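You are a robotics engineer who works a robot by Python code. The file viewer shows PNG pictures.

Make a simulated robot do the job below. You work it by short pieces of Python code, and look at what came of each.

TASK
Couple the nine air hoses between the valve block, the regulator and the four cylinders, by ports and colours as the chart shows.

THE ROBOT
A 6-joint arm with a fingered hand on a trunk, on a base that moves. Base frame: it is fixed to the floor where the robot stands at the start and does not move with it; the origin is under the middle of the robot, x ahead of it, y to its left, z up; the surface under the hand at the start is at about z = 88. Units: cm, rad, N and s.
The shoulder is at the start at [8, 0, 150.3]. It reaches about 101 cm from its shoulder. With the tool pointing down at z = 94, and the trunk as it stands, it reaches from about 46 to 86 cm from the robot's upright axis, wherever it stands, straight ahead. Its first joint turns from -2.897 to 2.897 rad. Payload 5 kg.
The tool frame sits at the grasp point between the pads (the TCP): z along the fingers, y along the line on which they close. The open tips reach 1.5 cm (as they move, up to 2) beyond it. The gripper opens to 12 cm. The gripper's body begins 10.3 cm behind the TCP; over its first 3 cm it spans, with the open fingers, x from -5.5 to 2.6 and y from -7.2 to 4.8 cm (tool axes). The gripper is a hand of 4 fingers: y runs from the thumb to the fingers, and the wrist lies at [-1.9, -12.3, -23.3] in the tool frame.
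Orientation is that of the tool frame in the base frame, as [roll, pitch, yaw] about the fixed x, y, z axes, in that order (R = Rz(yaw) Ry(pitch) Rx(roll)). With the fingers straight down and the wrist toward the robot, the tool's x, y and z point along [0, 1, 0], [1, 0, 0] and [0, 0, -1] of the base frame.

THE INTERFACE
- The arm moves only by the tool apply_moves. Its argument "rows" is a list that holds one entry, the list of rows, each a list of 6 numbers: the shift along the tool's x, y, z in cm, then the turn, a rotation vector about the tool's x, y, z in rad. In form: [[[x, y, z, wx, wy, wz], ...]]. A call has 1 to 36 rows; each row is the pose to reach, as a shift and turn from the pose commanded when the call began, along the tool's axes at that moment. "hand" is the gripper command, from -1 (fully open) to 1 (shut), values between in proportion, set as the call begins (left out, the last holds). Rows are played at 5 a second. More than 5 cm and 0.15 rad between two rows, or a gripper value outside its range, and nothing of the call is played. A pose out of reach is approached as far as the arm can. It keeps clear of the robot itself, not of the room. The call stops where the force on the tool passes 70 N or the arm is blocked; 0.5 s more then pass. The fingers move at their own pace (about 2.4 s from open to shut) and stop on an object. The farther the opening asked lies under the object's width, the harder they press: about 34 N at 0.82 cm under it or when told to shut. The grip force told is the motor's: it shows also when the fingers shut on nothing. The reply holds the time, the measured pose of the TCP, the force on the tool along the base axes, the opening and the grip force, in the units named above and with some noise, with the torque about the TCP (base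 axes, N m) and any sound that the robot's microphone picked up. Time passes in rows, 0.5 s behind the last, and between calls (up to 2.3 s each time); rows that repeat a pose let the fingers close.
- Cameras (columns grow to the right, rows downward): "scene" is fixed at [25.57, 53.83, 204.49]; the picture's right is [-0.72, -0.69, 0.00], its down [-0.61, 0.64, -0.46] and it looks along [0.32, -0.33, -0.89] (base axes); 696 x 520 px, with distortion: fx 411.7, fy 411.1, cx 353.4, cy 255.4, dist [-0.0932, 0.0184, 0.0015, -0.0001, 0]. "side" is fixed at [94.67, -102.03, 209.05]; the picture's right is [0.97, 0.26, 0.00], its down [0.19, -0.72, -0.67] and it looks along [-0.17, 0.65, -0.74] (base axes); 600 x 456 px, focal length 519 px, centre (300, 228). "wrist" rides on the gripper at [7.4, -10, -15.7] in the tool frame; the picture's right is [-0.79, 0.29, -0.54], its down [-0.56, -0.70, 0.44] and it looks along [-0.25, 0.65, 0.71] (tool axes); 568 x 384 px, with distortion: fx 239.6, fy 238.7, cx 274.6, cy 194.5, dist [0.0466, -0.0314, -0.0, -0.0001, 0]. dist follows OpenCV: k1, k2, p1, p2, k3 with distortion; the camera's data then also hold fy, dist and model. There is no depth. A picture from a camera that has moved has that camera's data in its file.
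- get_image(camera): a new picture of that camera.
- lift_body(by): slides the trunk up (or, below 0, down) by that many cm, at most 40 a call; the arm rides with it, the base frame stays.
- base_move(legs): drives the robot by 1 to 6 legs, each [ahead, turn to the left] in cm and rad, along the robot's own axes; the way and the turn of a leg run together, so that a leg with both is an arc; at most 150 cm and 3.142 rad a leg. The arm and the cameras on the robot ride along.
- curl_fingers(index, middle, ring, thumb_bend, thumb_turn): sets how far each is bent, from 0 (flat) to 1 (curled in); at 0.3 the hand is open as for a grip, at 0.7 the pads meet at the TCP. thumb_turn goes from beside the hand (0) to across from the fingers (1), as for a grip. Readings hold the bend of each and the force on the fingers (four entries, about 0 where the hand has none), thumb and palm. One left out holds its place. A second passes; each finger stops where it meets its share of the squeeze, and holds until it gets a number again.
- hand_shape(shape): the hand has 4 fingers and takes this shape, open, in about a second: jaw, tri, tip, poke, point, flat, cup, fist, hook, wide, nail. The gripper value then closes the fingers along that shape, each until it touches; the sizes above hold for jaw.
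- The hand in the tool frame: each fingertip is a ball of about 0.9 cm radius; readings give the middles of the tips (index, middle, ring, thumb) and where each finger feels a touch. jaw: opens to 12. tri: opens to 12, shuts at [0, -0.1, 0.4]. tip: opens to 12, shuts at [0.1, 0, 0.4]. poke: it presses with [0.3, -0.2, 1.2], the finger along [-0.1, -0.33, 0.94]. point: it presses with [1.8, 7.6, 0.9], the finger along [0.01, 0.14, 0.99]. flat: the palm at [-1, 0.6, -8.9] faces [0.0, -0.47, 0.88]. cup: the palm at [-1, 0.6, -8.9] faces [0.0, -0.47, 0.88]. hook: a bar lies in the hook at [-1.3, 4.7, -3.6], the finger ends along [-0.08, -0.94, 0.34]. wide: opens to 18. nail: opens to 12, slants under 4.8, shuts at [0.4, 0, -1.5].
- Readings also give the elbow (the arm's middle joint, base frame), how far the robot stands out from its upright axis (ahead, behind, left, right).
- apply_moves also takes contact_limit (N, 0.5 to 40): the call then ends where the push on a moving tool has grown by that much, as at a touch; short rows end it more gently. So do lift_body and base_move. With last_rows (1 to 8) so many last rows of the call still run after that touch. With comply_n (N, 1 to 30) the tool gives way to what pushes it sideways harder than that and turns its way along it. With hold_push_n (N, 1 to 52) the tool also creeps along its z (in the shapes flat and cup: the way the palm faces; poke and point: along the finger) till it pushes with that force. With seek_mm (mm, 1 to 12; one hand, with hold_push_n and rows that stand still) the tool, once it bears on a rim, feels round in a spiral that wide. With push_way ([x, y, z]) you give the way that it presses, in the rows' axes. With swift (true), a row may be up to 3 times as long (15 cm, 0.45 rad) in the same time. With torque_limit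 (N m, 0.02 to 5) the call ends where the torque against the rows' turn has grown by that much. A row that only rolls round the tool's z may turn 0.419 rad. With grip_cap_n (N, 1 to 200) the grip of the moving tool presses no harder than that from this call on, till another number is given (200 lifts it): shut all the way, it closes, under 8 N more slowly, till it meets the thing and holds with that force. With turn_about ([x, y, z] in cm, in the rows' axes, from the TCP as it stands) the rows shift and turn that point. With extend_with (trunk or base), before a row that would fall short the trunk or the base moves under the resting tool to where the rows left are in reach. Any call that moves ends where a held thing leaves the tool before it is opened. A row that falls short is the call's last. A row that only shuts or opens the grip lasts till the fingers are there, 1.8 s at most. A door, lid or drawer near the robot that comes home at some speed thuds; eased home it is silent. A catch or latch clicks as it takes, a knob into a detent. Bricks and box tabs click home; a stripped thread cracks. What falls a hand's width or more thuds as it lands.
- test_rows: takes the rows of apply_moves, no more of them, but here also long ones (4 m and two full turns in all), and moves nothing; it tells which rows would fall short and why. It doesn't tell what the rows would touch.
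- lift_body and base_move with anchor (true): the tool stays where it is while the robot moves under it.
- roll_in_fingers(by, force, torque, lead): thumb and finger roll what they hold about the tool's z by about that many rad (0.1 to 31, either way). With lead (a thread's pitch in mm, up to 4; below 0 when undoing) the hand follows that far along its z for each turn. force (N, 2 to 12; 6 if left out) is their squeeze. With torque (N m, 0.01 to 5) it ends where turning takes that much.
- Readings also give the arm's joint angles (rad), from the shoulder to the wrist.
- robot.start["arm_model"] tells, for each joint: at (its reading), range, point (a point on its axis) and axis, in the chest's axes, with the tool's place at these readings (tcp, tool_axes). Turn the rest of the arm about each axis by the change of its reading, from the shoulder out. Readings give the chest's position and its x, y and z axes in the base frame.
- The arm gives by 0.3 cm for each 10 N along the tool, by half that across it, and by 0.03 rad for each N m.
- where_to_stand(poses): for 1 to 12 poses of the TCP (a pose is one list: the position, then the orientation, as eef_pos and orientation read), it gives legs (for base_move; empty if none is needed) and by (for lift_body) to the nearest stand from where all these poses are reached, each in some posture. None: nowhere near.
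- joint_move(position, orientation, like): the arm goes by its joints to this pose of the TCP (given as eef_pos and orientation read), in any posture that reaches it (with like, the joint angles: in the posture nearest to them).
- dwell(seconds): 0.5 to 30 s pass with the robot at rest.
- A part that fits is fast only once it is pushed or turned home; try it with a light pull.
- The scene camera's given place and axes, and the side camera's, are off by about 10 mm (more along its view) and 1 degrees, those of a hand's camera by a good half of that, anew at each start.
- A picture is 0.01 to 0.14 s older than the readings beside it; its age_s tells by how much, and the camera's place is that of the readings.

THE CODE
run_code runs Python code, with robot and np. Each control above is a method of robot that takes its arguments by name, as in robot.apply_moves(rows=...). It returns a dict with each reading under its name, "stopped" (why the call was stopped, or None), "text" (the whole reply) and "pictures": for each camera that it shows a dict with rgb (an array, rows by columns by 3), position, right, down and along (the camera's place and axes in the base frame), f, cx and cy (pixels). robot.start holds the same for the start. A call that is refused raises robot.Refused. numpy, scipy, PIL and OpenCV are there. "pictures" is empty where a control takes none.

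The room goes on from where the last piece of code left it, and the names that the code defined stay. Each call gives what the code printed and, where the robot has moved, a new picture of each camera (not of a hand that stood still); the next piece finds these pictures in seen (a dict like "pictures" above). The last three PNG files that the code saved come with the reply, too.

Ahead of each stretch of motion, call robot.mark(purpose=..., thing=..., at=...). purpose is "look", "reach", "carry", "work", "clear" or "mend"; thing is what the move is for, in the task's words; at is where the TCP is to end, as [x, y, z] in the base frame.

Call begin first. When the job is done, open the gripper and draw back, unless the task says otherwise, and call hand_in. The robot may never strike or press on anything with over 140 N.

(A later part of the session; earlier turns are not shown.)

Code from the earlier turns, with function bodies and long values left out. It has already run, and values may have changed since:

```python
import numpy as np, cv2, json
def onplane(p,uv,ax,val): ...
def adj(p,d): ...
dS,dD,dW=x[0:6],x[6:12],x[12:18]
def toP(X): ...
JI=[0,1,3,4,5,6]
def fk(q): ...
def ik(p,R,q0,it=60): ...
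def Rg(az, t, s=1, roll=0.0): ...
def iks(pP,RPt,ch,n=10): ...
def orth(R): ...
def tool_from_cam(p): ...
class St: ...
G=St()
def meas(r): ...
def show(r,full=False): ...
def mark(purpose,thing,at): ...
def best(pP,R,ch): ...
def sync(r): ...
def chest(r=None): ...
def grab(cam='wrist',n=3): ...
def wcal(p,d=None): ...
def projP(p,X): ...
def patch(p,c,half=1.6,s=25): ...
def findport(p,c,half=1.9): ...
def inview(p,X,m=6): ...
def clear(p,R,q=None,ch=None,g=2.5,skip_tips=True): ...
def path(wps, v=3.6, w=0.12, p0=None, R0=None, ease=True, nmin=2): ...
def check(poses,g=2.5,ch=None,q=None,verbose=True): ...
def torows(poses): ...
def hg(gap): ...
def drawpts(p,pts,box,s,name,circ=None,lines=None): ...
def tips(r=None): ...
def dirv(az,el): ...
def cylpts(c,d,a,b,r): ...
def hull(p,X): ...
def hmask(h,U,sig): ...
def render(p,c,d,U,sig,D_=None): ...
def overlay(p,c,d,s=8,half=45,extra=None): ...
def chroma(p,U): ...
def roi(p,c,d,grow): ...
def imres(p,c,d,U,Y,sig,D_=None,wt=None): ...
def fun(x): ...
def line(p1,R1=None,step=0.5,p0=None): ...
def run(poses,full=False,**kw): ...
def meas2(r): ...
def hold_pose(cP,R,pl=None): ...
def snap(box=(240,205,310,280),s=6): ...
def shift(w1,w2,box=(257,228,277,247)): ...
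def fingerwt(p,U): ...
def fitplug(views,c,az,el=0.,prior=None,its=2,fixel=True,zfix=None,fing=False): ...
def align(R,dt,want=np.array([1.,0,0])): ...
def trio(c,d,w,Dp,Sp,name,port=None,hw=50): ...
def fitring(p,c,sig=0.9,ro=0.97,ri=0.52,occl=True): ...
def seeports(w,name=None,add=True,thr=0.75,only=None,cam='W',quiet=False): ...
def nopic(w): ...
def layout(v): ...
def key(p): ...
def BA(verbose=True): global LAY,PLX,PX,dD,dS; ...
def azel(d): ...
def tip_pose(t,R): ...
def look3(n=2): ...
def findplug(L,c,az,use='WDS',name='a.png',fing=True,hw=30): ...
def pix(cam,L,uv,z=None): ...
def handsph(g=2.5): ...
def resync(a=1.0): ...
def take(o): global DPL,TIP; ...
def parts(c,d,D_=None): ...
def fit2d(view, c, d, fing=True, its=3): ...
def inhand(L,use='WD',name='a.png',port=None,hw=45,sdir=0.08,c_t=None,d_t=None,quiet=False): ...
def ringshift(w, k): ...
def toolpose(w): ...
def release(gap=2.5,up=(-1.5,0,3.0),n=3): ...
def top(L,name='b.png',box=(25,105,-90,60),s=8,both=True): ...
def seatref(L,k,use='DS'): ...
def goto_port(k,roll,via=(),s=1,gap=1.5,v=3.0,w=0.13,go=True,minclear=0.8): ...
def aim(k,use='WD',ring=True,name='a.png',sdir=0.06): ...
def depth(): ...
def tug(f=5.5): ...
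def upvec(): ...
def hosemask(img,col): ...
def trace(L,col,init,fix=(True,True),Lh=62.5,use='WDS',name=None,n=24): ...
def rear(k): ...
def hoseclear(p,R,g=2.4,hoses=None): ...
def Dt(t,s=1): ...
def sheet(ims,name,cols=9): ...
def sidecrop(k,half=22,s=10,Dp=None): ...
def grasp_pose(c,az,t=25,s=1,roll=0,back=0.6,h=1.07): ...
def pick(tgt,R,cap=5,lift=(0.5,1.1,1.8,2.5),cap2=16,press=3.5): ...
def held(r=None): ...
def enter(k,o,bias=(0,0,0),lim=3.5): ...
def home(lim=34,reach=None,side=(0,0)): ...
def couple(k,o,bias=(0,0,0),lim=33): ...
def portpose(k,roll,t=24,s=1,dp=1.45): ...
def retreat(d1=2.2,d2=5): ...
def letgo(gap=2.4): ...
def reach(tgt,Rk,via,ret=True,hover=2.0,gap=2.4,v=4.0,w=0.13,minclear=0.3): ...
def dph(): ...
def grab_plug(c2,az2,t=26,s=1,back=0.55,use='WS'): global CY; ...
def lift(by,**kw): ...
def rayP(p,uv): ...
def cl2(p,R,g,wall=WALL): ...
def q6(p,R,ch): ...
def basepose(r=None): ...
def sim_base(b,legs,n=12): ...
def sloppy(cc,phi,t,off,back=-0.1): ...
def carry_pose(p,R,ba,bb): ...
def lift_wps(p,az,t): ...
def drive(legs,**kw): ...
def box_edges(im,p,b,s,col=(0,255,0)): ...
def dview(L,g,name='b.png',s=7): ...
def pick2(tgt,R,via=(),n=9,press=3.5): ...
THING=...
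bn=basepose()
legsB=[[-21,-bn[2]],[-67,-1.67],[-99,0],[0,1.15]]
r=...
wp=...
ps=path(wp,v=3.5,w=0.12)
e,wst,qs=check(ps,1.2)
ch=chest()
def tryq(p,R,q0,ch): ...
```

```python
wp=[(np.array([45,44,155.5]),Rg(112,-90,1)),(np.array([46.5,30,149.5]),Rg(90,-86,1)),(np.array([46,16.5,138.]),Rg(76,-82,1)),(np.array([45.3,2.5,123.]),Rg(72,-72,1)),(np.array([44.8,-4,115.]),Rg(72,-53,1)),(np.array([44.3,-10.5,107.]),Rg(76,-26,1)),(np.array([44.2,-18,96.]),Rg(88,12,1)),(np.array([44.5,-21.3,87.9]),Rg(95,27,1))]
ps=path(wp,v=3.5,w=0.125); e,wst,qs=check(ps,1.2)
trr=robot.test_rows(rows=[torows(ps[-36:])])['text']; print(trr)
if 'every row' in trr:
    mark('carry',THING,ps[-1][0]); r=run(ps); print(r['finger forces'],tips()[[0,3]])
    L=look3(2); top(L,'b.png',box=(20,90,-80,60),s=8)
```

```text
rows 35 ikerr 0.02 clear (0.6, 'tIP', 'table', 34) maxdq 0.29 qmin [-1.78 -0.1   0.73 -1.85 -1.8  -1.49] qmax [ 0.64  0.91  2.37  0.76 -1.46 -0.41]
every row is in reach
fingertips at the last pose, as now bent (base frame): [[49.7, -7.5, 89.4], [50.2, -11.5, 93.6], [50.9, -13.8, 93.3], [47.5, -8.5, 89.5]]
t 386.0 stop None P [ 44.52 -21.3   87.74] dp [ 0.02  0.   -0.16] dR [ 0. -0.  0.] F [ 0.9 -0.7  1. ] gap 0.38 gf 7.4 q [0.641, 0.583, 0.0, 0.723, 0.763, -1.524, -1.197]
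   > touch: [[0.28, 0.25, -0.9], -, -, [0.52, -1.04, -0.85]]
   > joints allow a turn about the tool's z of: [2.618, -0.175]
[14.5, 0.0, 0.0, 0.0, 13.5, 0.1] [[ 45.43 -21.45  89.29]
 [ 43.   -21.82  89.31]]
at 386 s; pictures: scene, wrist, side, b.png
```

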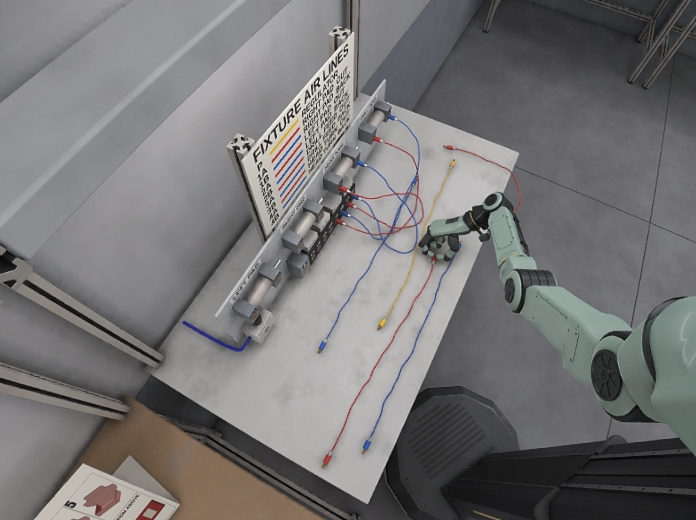

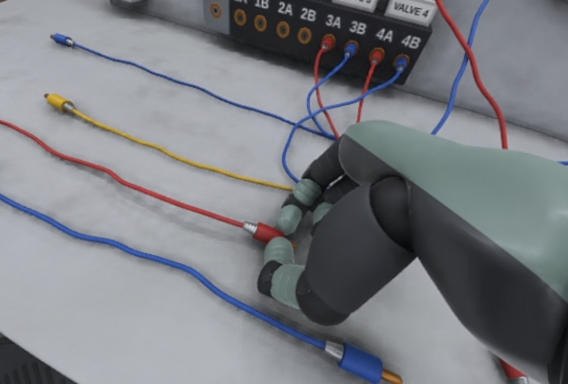

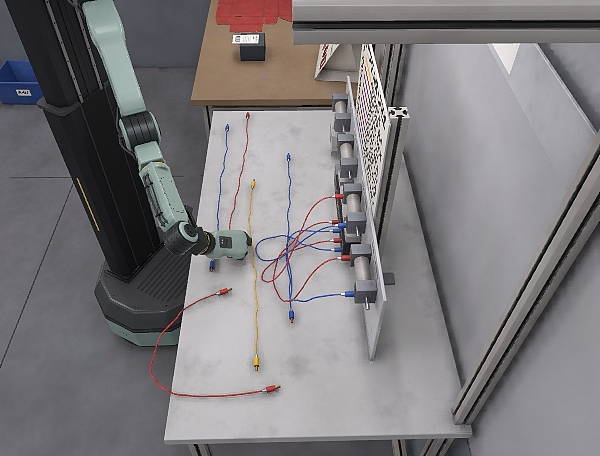

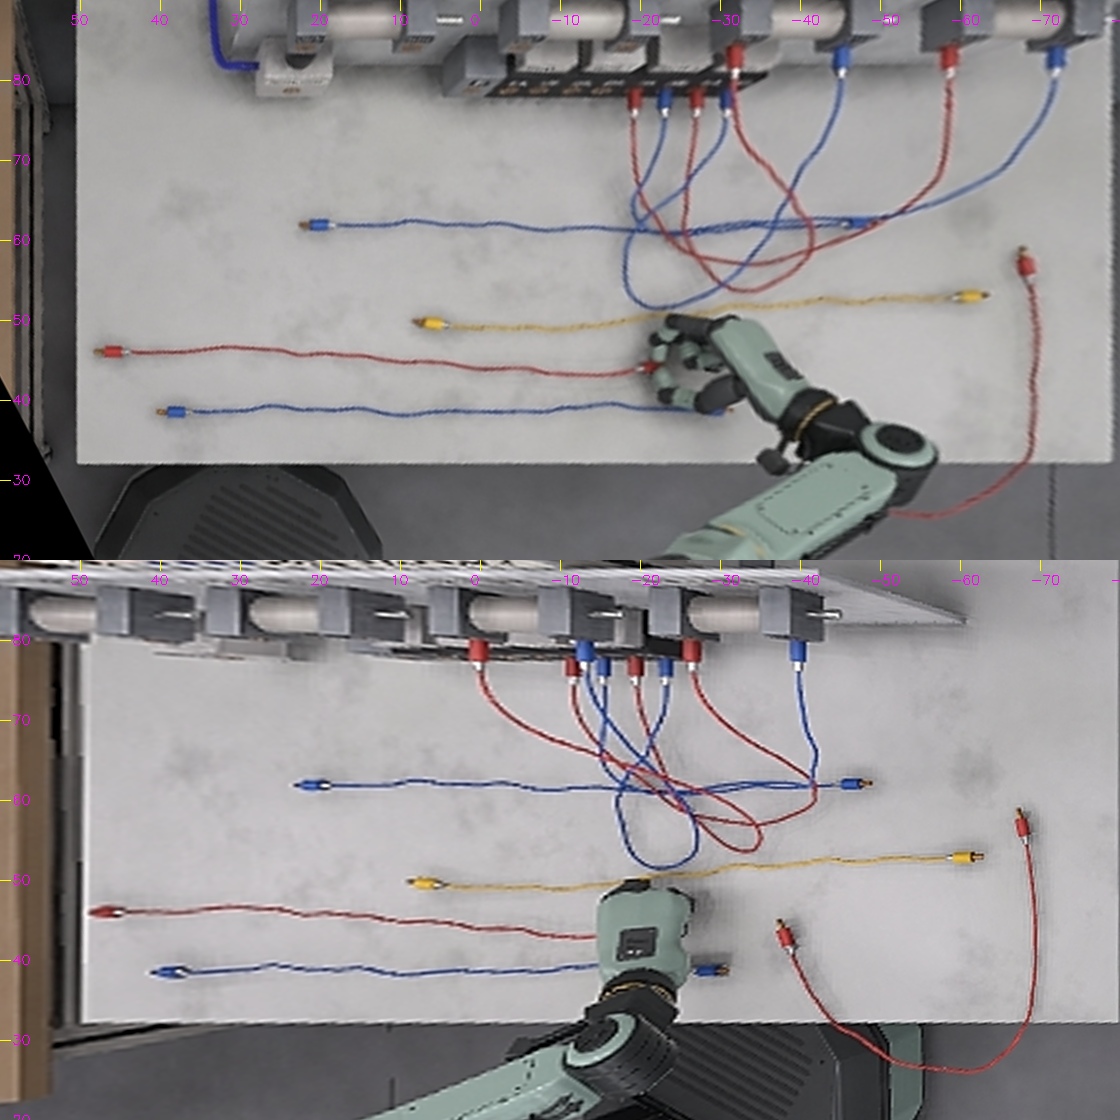

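```python
c,az=findplug(L,(61.9,20.2),90,'SD')
tgt,Rk=grasp_pose(c,az,t=26,s=1,back=0.3)
via=[(G.p+[0,0.3,3.5],G.R),(np.array([52,-2,98.]),None),(tgt+[-1.5,-4,6.5],Rk)]
ps=path(via+[(tgt+[0,0,2],Rk),(tgt,Rk)],v=4,w=0.13); check(ps)
trr=robot.test_rows(rows=[torows(ps[-36:])])['text']; print(trr)
if 'every row' in trr:
    mark('clear',THING,G.p+[0,0,4]); r=run([(G.p+[0,0,-0.08],G.R)]*3,hand=hg(2.6))
    THING='blue hose (2B to LEFT PAD BACK)'
    r=reach(tgt,Rk,via,ret=False)
    L=look3(); c2,az2=findplug(L,c,az,'W')
```

```text
S [61.87 20.3 ] 90.7 | D [61.88 20.13] 89.1 | all [61.87 20.29] 90.0
rows 16 ikerr 0.01 clear (0.3, 'tIP', 'table', 15) maxdq 0.2 qmin [-0.28  0.06  0.72  0.56 -1.73 -1.2 ] qmax [ 0.64  0.58  1.75  0.79 -1.04 -0.19]
every row is in reach
fingertips at the last pose, as now bent (base frame): [[54.4, 37.3, 89.1], [54.5, 33.3, 93.3], [54.9, 31.0, 93.1], [52.1, 36.4, 89.2]]
t 387.8 stop None P [ 44.71 -21.23  87.73] dp [ 0.21  0.07 -0.09] dR [-0. -0. -0.] F [ 0.2 -0.3  0.7] gap 2.67 gf 0.0 q [0.639, 0.581, 0.0, 0.724, 0.761, -1.52, -1.197]
   > mean force: [0.1, -0.23, 0.05]
   > joints allow a turn about the tool's z of: [2.618, -0.175]
rows 16 ikerr 0.01 clear (1.8, 'tIP', 'table', 0) maxdq 0.2 qmin [-0.28  0.06  0.72  0.57 -1.73 -1.2 ] qmax [ 0.64  0.58  1.75  0.79 -1.09 -0.2 ]
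t 391.5 stop None P [61.96 20.33 89.55] dp [ 0.09  0.05 -0.03] dR [-0.  0.  0.] F [-0.5 -0.3 -0.3] gap 2.32 gf 0.0 q [-0.276, 0.075, 0.0, 1.546, 0.572, -1.082, -0.211]
   > joints allow a turn about the tool's z of: [2.793, -1.571]
W [61.72 20.14] 91.2 | all [61.72 20.14] 91.2
at 391 s; pictures: scene, wrist, side, a.png
```

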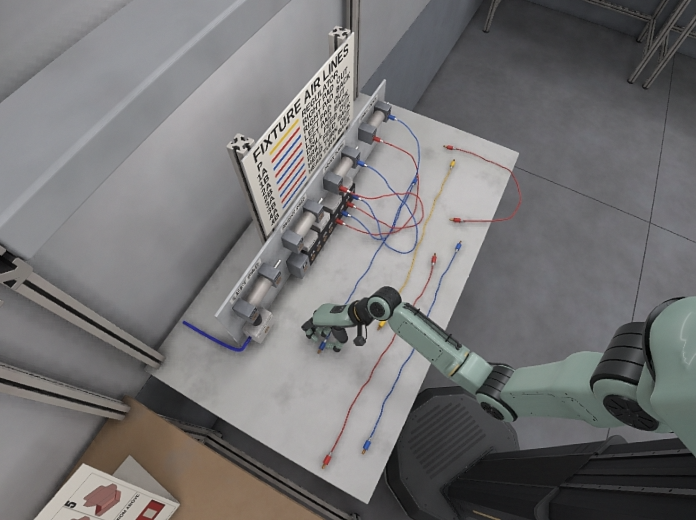

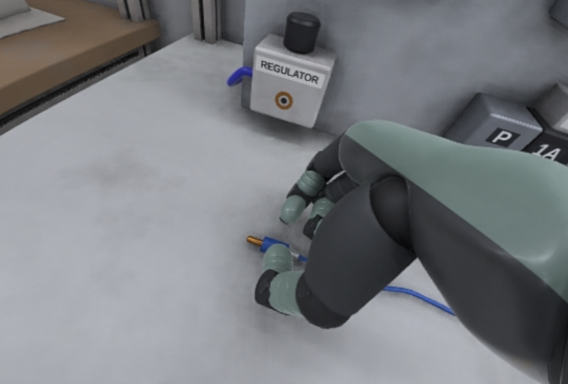

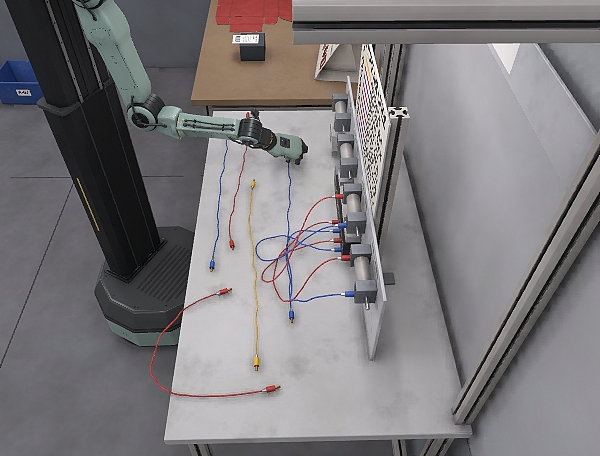

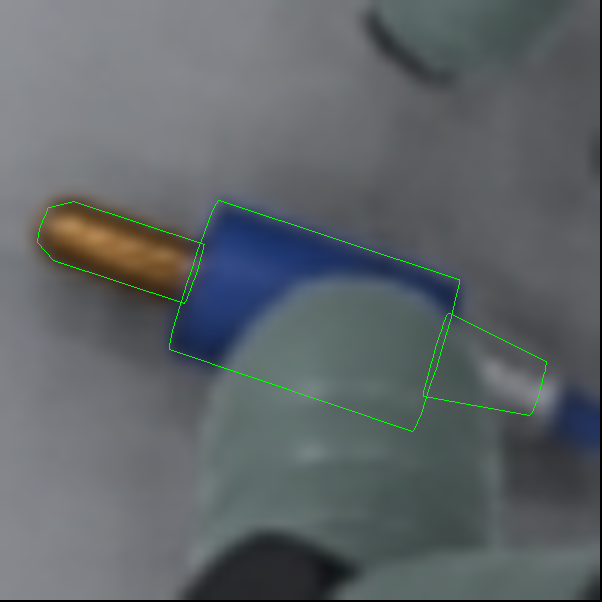

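```python
L,o=grab_plug(c2,az2,back=0.3)
if o is not None and held():
    wp=[(np.array([61.6,27,90.8]),Rg(91,27,1)),(np.array([61,39,94.5]),Rg(93,33,1)),(np.array([60,48.5,106.]),Rg(96,52,1))]
    ps=path(wp,v=2.0,w=0.1); e,wst,qs=check(ps,1.2)
    if e<0.2 and wst[0]>1:
        mark('work',THING,ps[-1][0]); r=run(ps); print(r['finger forces'])
        L=look3(2); top(L,'b.png',box=(20,90,-80,60),s=8)
```

```text
t 392.6 stop None P [61.6  20.06 87.7 ] dp [-0.06 -0.02 -0.13] dR [ 0. -0. -0.] F [ 0.3  1.1 -0.4] gap 2.32 gf 0.1 q [-0.265, 0.08, 0.0, 1.487, 0.602, -1.052, -0.271]
   > joints allow a turn about the tool's z of: [2.793, -1.396]
t 394.1 stop None P [61.76 20.12 87.43] dp [0. 0. 0.] dR [0. 0. 0.] F [-1.2 -0.7  4.1] gap 2.46 gf 0.1 q [-0.265, 0.082, 0.0, 1.475, 0.606, -1.042, -0.276]
   > mean force: [-0.21, -0.15, 3.12]
   > touch: [[-0.26, 1.51, -0.7], -, -, [-0.33, -2.54, -0.72]]
   > joints allow a turn about the tool's z of: [2.618, -1.396]
   tips [63.88 19.83 88.93 59.56 19.6  89.08]
t 395.8 stop None P [61.7  20.05 87.41] dp [0. 0. 0.] dR [0. 0. 0.] F [-1.4  0.5  3.6] gap 0.9 gf 4.9 q [-0.265, 0.084, 0.0, 1.473, 0.606, -1.042, -0.278]
   > mean force: [-0.51, 0.05, 2.95]
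   > touch: [[0.29, 0.61, -1.34], -, -, [0.08, -1.19, -1.28]]
   > joints allow a turn about the tool's z of: [2.618, -1.396]
t 397.1 stop None P [61.72 19.98 89.77] dp [ 0.02 -0.07 -0.14] dR [-0. -0. -0.] F [ 0.5 -0.  -1.5] gap 0.67 gf 7.1 q [-0.265, 0.075, 0.0, 1.55, 0.585, -1.1, -0.232]
   > touch: [[0.48, 0.42, -1.39], -, -, [0.2, -0.85, -1.55]]
   > joints allow a turn about the tool's z of: [2.793, -1.571]
   finger forces [5.2, 0.1, 0.1, 0.0, 5.4, 0.0] tips [0.49, 1.18, -1.35] [0.29, -1.65, -1.67]
WS az,el [94.4 -4. ] tip [61.22 22.65 90.71] tool c [ 0.69 -0.25 -0.85] res 1.0 
TIP [ 2.8  -0.39  0.37] DPL [ 0.86 -0.06  0.5 ] t 30.0
rows 20 ikerr 0.01 clear (2.6, 'tIP', 'table', 0) maxdq 0.05 qmin [-0.75  0.04  1.55  0.45 -1.1  -0.23] qmax [-0.27  0.1   1.79  0.67 -1.    0.39]
t 401.4 stop None P [ 60.07  48.52 105.96] dp [ 0.07  0.02 -0.04] dR [0. 0. 0.] F [-1.3 -0.5  0.3] gap 0.67 gf 6.8 q [-0.752, 0.103, 0.0, 1.78, 0.674, -1.049, 0.384]
   > touch: [[0.49, 0.46, -1.34], -, -, [0.25, -0.85, -1.49]]
   > joints allow a turn about the tool's z of: [1.571, -2.618]
[5.1, 0.0, 0.1, 0.0, 5.4, 0.0]
at 402 s; pictures: scene, wrist, side, a.png, b.png
```

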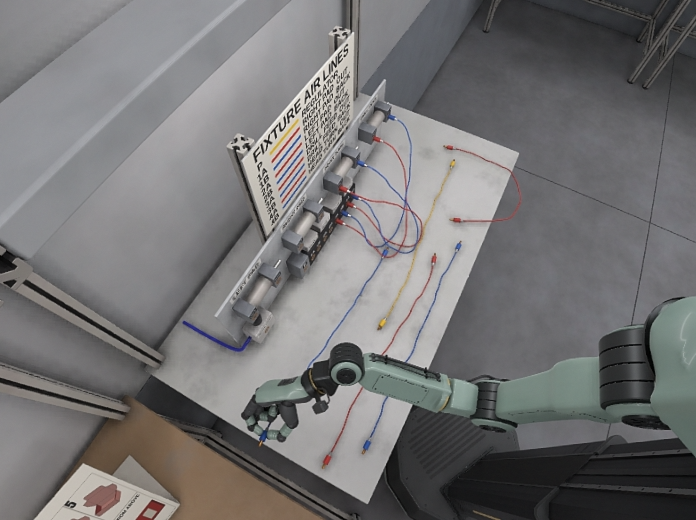

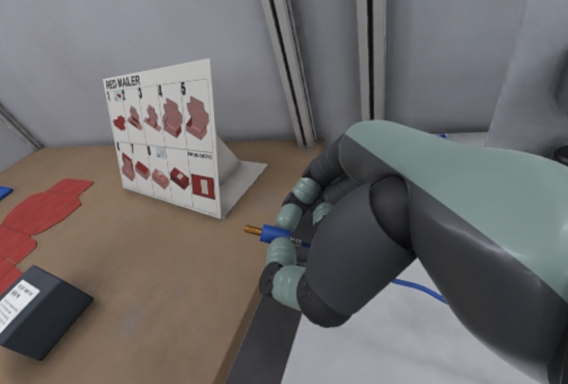

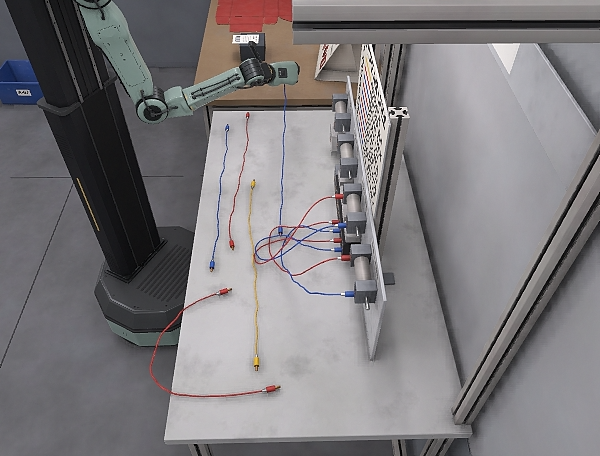

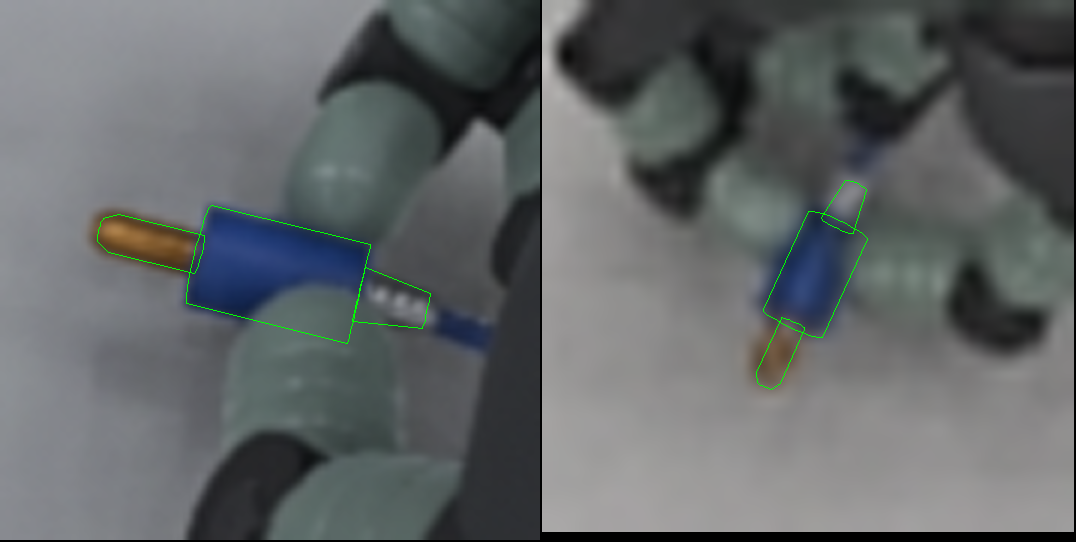

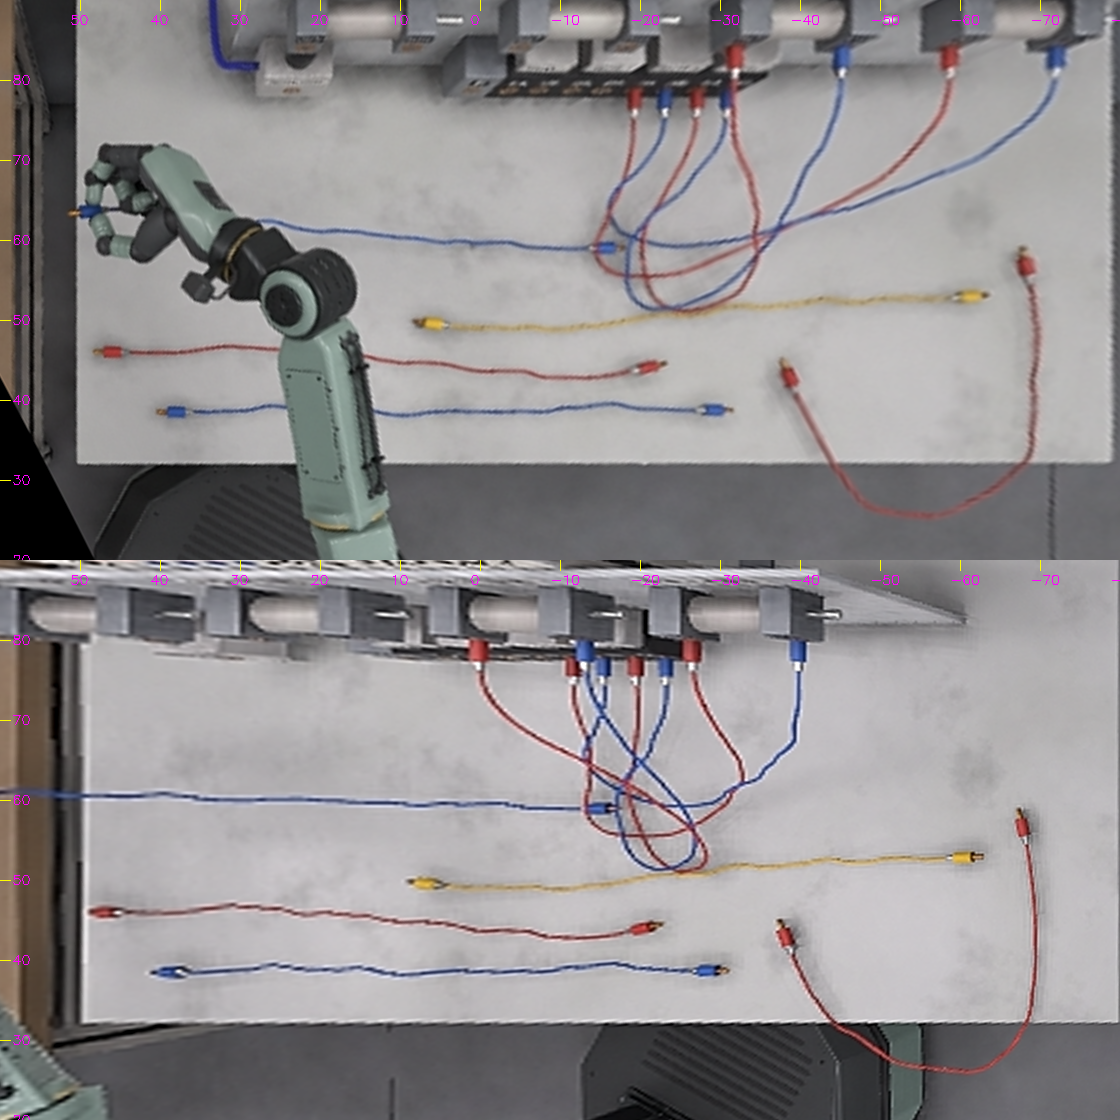

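```python
ps=path([(np.array([59.5,57.0,110.5]),Rg(96,54,1))],v=0.9,w=0.1); e,wst,qs=check(ps,1.2)
mark('work',THING,ps[-1][0]); r=run(ps,contact_limit=3.5); print(r['finger forces'])
L=look3(2); top(L,'b.png',box=(35,85,-60,30),s=12)
```

```text
rows 13 ikerr 0.01 clear (16.0, 'palm', 'capLPo', 0) maxdq 0.02 qmin [-0.94  0.1   1.78  0.52 -1.05  0.38] qmax [-0.75  0.18  1.8   0.67 -1.02  0.62]
t 406.1 stop None P [ 59.57  57.1  110.46] dp [ 0.07  0.1  -0.04] dR [-0.01  0.    0.  ] F [-0.1 -0.8 -0.8] gap 0.71 gf 6.9 q [-0.935, 0.182, 0.0, 1.799, 0.515, -1.025, 0.618]
   > touch: [[0.35, 0.41, -1.29], -, -, [0.26, -0.92, -1.52]]
   > joints allow a turn about the tool's z of: [1.571, -2.967]
[5.2, 0.0, 0.0, 0.1, 5.5, 0.1]
at 406 s; pictures: scene, wrist, side, b.png
```

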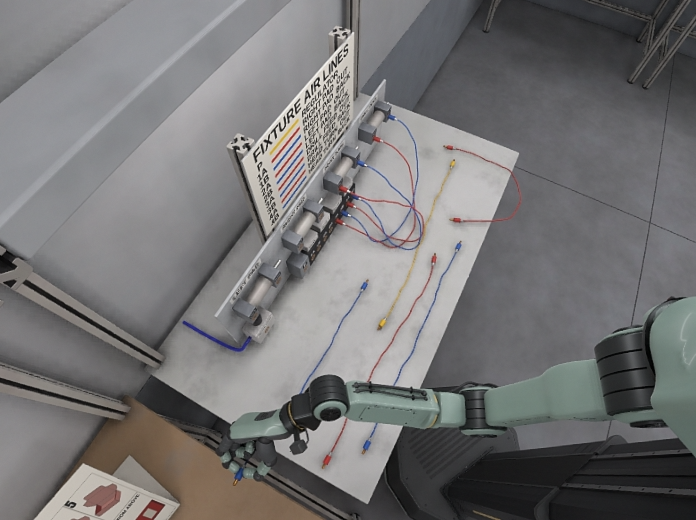

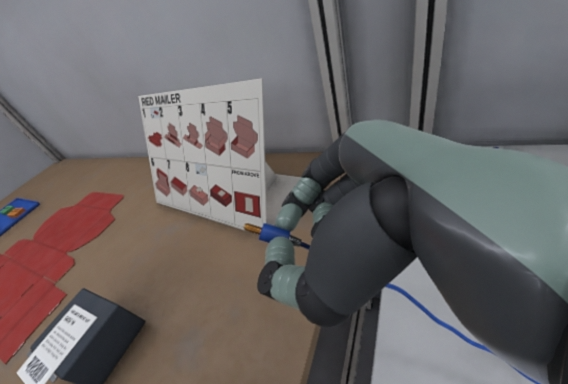

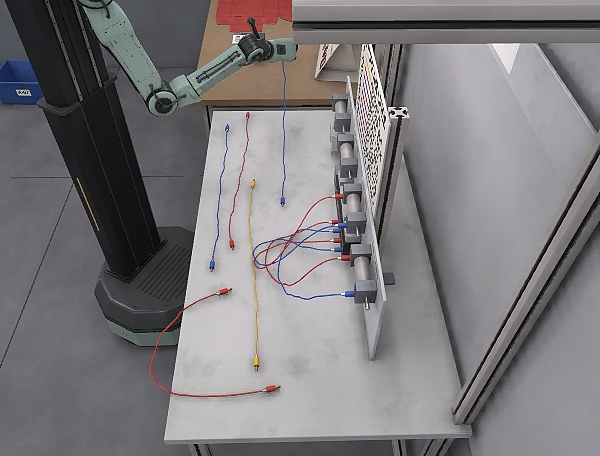

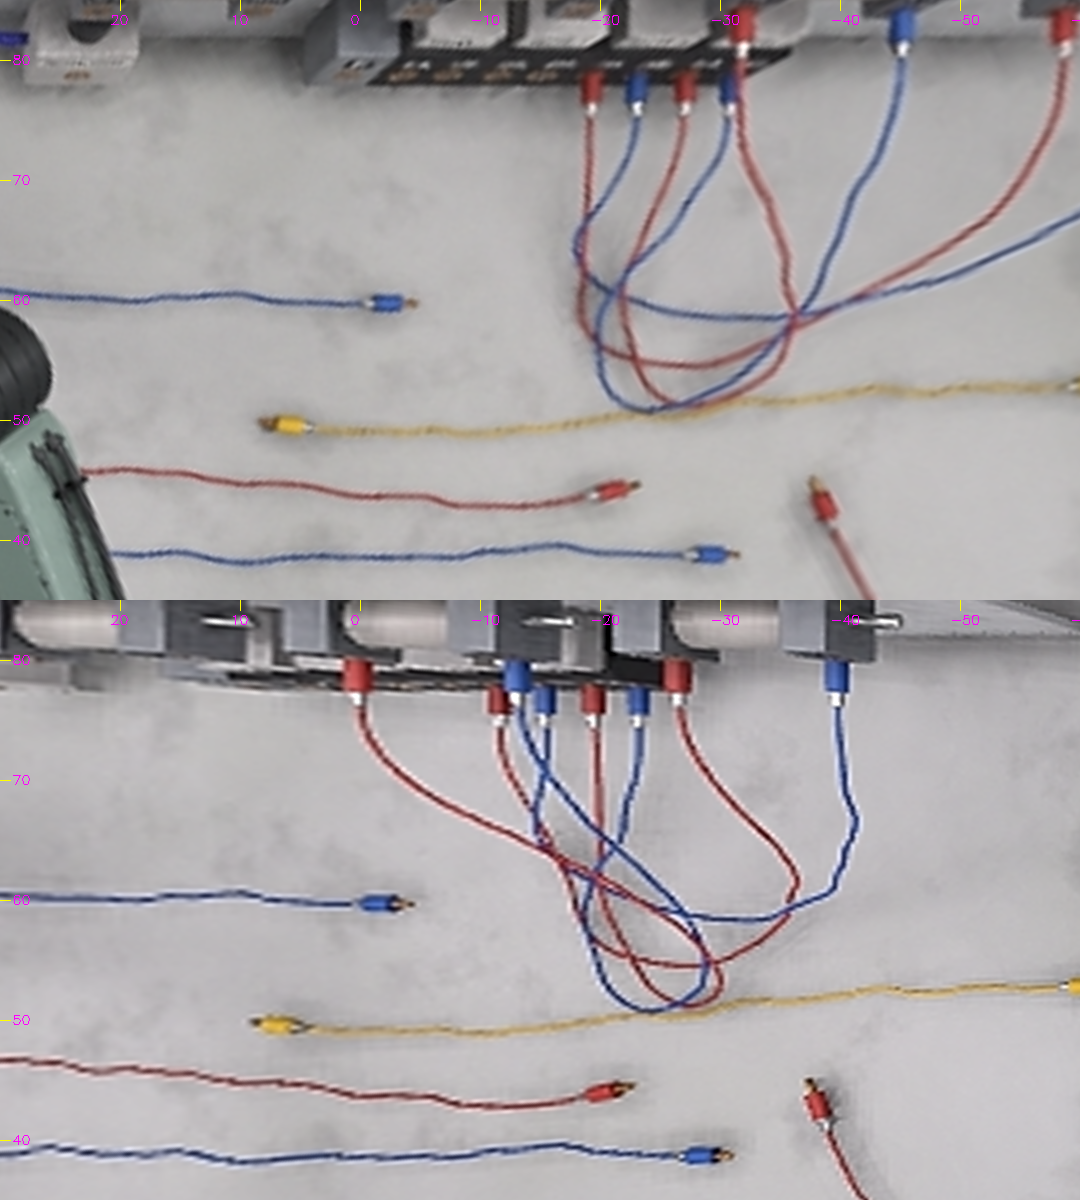

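```python
wp1=[(np.array([58.8,54,128.]),Rg(97,80,1)),(np.array([57.5,48,146.]),Rg(99,97,1)),(np.array([57,43.5,155.]),Rg(100,104,1))]
ps1=path(wp1,v=3.4,w=0.12); ps1+= [(ps1[-1][0]+[0,-0.15*i,1.0*i],ps1[-1][1]) for i in (1,2,3,3.6)]
e,wst,qs=check(ps1,1.2); print(qs[::4].round(2))
print(robot.test_rows(rows=[torows(ps1)])['text'])
pp,Rp=portpose('2B',-28,30,1,dp=-4.5); pq,_=portpose('2B',-28,30,1,dp=-1.5)
via2=[(np.array([57.5,41,153.]),Rg(100,104,1)),(np.array([60,28,147.]),Rg(98,100,1)),(np.array([62,14,135.]),Rg(85,90,1,-5)),(np.array([63.5,2,119.]),Rg(55,72,1,-14)),(np.array([65,-7,104.]),Rg(22,48,1,-24))]
ps2=path(via2+[(pp+[0,0,0.3],Rp),(pq,Rp)],v=3.4,w=0.125,p0=ps1[-1][0],R0=ps1[-1][1]); e,wst,qs2=check(ps2,1.2,q=qs[-1]); print(qs2[::3].round(2))
for t in (26,28,30,32): print(t,[(k,clear(*portpose(k,-28,t,1),g=1.2)) for k in ('2B','2A','1B','1A','P')])
```

```text
rows 20 ikerr 0.02 clear (19.7, 'fore', 'table', 7) maxdq 0.07 qmin [-0.94  0.18  1.8   0.52 -1.23  0.62] qmax [-0.54  0.57  2.27  1.14 -1.02  1.44]
[[-0.94  0.18  1.8   0.52 -1.02  0.62]
 [-0.85  0.18  1.93  0.74 -1.05  0.7 ]
 [-0.76  0.24  2.08  0.95 -1.09  0.88]
 [-0.66  0.35  2.2   1.07 -1.15  1.13]
 [-0.56  0.48  2.26  1.14 -1.19  1.35]
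 [-0.54  0.57  2.27  1.12 -1.23  1.44]]
every row is in reach
fingertips at the last pose, as now bent (base frame): [[44.0, 56.7, 158.7], [45.1, 51.7, 155.8], [44.9, 51.4, 153.4], [41.7, 55.3, 158.6]]
rows 32 ikerr 0.02 clear (3.2, 'tIP', 'table', 31) maxdq 0.44 qmin [-0.54 -0.07  0.94 -1.34 -1.43  0.12] qmax [ 0.22  0.57  2.27  1.53 -0.4   2.11]
[[-0.54  0.57  2.27  1.12 -1.23  1.44]
 [-0.47  0.43  2.23  1.25 -1.19  1.25]
 [-0.25  0.41  2.13  1.45 -1.3   1.08]
 [-0.08  0.38  2.03  1.52 -1.39  0.88]
 [ 0.06  0.33  1.92  1.53 -1.43  0.63]
 [ 0.17  0.23  1.9   1.4  -1.35  0.41]
 [ 0.22  0.11  1.89  1.25 -1.14  0.17]
 [ 0.18 -0.01  1.9   0.97 -0.84  0.14]
 [ 0.04 -0.07  1.85  0.38 -0.48  0.49]
 [-0.12  0.    1.61 -0.78 -0.48  1.51]
 [-0.26  0.27  1.13 -1.28 -0.85  2.01]]
26 [('2B', (0.8, 'iDIP', 'valve')), ('2A', (0.8, 'iDIP', 'valve')), ('1B', (0.8, 'iDIP', 'valve')), ('1A', (0.8, 'iDIP', 'valve')), ('P', (0.8, 'iDIP', 'valve'))]
28 [('2B', (0.8, 'iDIP', 'valve')), ('2A', (0.8, 'iDIP', 'valve')), ('1B', (0.8, 'iDIP', 'valve')), ('1A', (0.8, 'iDIP', 'valve')), ('P', (0.8, 'iDIP', 'valve'))]
30 [('2B', (0.8, 'iDIP', 'valve')), ('2A', (0.8, 'iDIP', 'valve')), ('1B', (0.8, 'iDIP', 'valve')), ('1A', (0.8, 'iDIP', 'valve')), ('P', (0.8, 'iDIP', 'valve'))]
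32 [('2B', (0.9, 'iDIP', 'valve')), ('2A', (0.9, 'iDIP', 'valve')), ('1B', (0.9, 'iDIP', 'valve')), ('1A', (0.9, 'iDIP', 'valve')), ('P', (0.9, 'iDIP', 'valve'))]
at 406 s; pictures: scene, wrist, side
```

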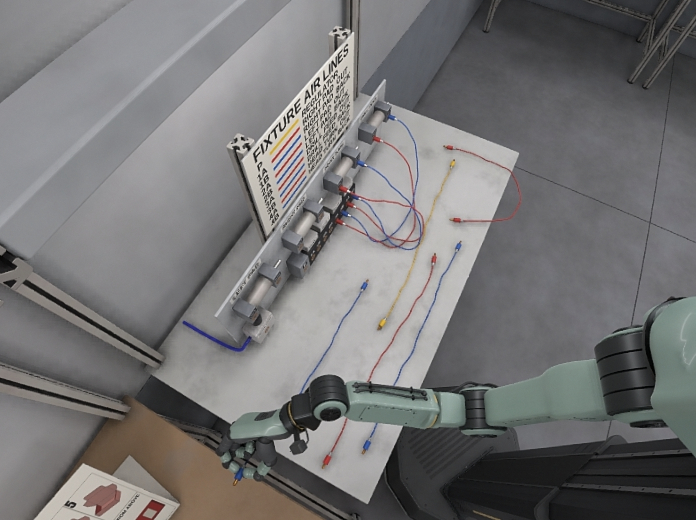

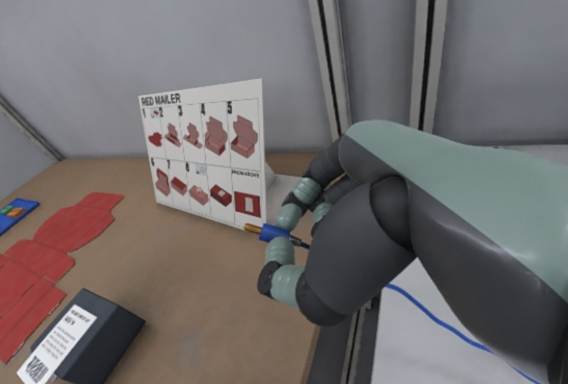

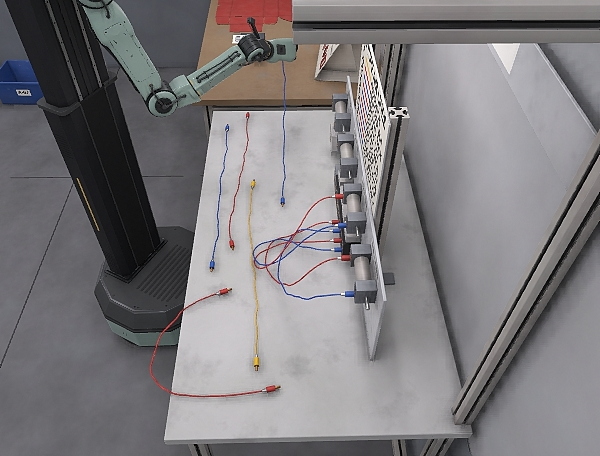

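```python
mark('carry',THING,ps1[-1][0]); r=run(ps1); print(r['finger forces'])
def hangpos(col,box,z=91.5):
    r=robot.get_image(camera='side'); p_=adj(r['pictures']['side'],dD); sub=p_['rgb'][box[1]:box[3],box[0]:box[2]].astype(float)
    sc=cv2.GaussianBlur((sub[...,2]-sub[...,0]) if col=='blue' else (sub[...,0]-sub[...,1]),(0,0),1.5); v,u=np.unravel_index(sc.argmax(),sc.shape); return u+box[0],v+box[1],toP(onplane(p_,(u+box[0],v+box[1]),2,z))[0].round(1)
for i in range(4): print(hangpos('blue',(255,95,310,150)))
w_,a=snap((225,180,335,290),7)
```

```text
t 410.6 stop None P [ 57.14  43.01 158.45] dp [ 0.14  0.05 -0.15] dR [-0. -0.  0.] F [-0.4 -0.1  0.2] gap 0.71 gf 7.0 q [-0.541, 0.569, 0.0, 2.258, 1.127, -1.232, 1.429]
   > touch: [[0.46, 0.43, -1.28], -, -, [0.24, -0.89, -1.36]]
   > joints allow a turn about the tool's z of: [1.571, -3.491]
[5.2, 0.0, 0.1, 0.1, 5.4, 0.1]
(np.int64(271), np.int64(125), array([55.6, 35.8, 91.5]))
(np.int64(276), np.int64(125), array([57.5, 35.8, 91.5]))
(np.int64(280), np.int64(123), array([59. , 37.1, 91.5]))
(np.int64(284), np.int64(120), array([60.5, 38.9, 91.5]))
at 411 s; pictures: scene, wrist, side, tmp.png
```

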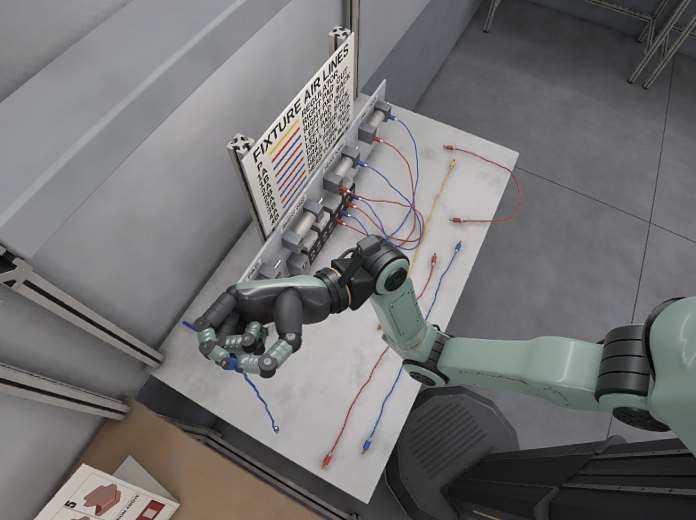

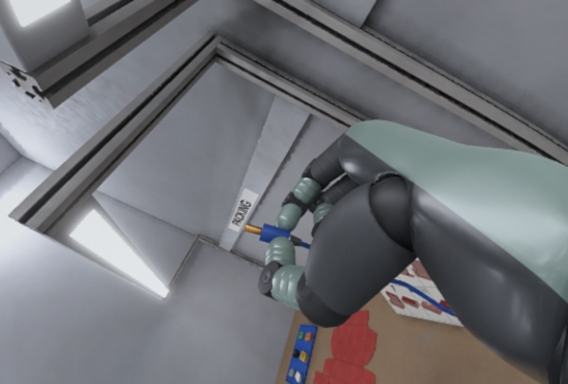

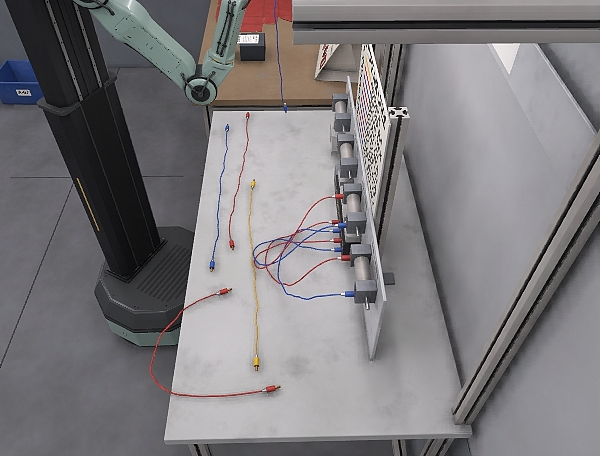

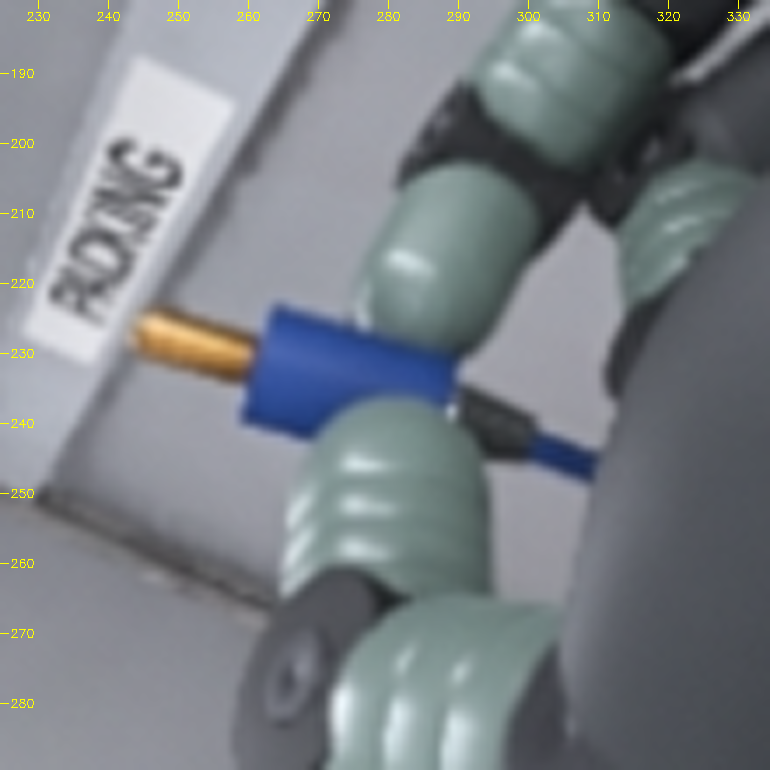

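```python
ys=[hangpos('blue',(255,95,310,150))[2][:2].tolist() for i in range(10)]; print(ys)
via2=[(np.array([57.5,41,153.5]),Rg(100,103,1)),(np.array([60,28,147.]),Rg(94,98,1)),(np.array([62,14,135.]),Rg(72,84,1,-3)),(np.array([63.5,2,119.]),Rg(36,60,1,-8)),(np.array([65.5,-7,104.]),Rg(10,38,1,-17))]
if max(y[1] for y in ys)<48.5:
    r=goto_port('2B',-28,via=via2,s=1,gap=1.5,v=3.4,w=0.125)
    if r: L,o=aim('2B'); top(L,'b.png',box=(20,90,-80,60),s=8)
```

```text
[[54.4, 40.9], [54.5, 38.4], [55.2, 37.1], [56.4, 37.1], [58.6, 37.7], [59.8, 39.0], [60.9, 41.5], [61.3, 43.5], [61.0, 45.5], [59.8, 46.8]]
rows 31 ikerr 0.02 clear (3.4, 'tIP', 'table', 29) maxdq 0.25 qmin [-0.54 -0.04  0.87 -1.37 -1.37  0.67] qmax [ 0.11  0.57  2.27  1.42 -0.84  2.2 ]
final clearance (0.4, 'tIP', 'valve')
rows 1 ikerr 0.0 clear (-0.3, 'tIP', 'valve', 0) maxdq 0.28 qmin [-0.32  0.42  0.6  -1.45 -0.93  2.2 ] qmax [-0.3   0.58  0.87 -1.37 -0.92  2.34]
t 421.8 stop None P [ 73.14 -13.18  92.71] dp [0.17 0.06 0.02] dR [-0.  0.  0.] F [ 0.1 -1.1 -1. ] gap 0.4 gf 7.1 q [-0.305, 0.422, 0.0, 0.867, -1.374, -0.929, 2.196]
   > touch: [[0.49, 0.36, -1.12], -, -, [0.4, -0.9, -1.18]]
   > joints allow a turn about the tool's z of: [1.396, -1.047]
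ring 2B shift [-0.01  0.03 -0.06] [36.04  0.87  1.  ]
W az,el [-1.7  2.9] tip [ 75.85 -12.5   93.72] tool c [ 0.76 -0.3  -0.9 ] res 0.9 ('tip-port', array([-1.25,  0.02,  0.19]))
WD az,el [-1.5  2.9] tip [ 75.85 -12.49  93.73] tool c [ 0.76 -0.3  -0.9 ] res 0.9 ('tip-port', array([-1.24,  0.04,  0.2 ]))
at 422 s; pictures: scene, wrist, side, a.png, b.png
```

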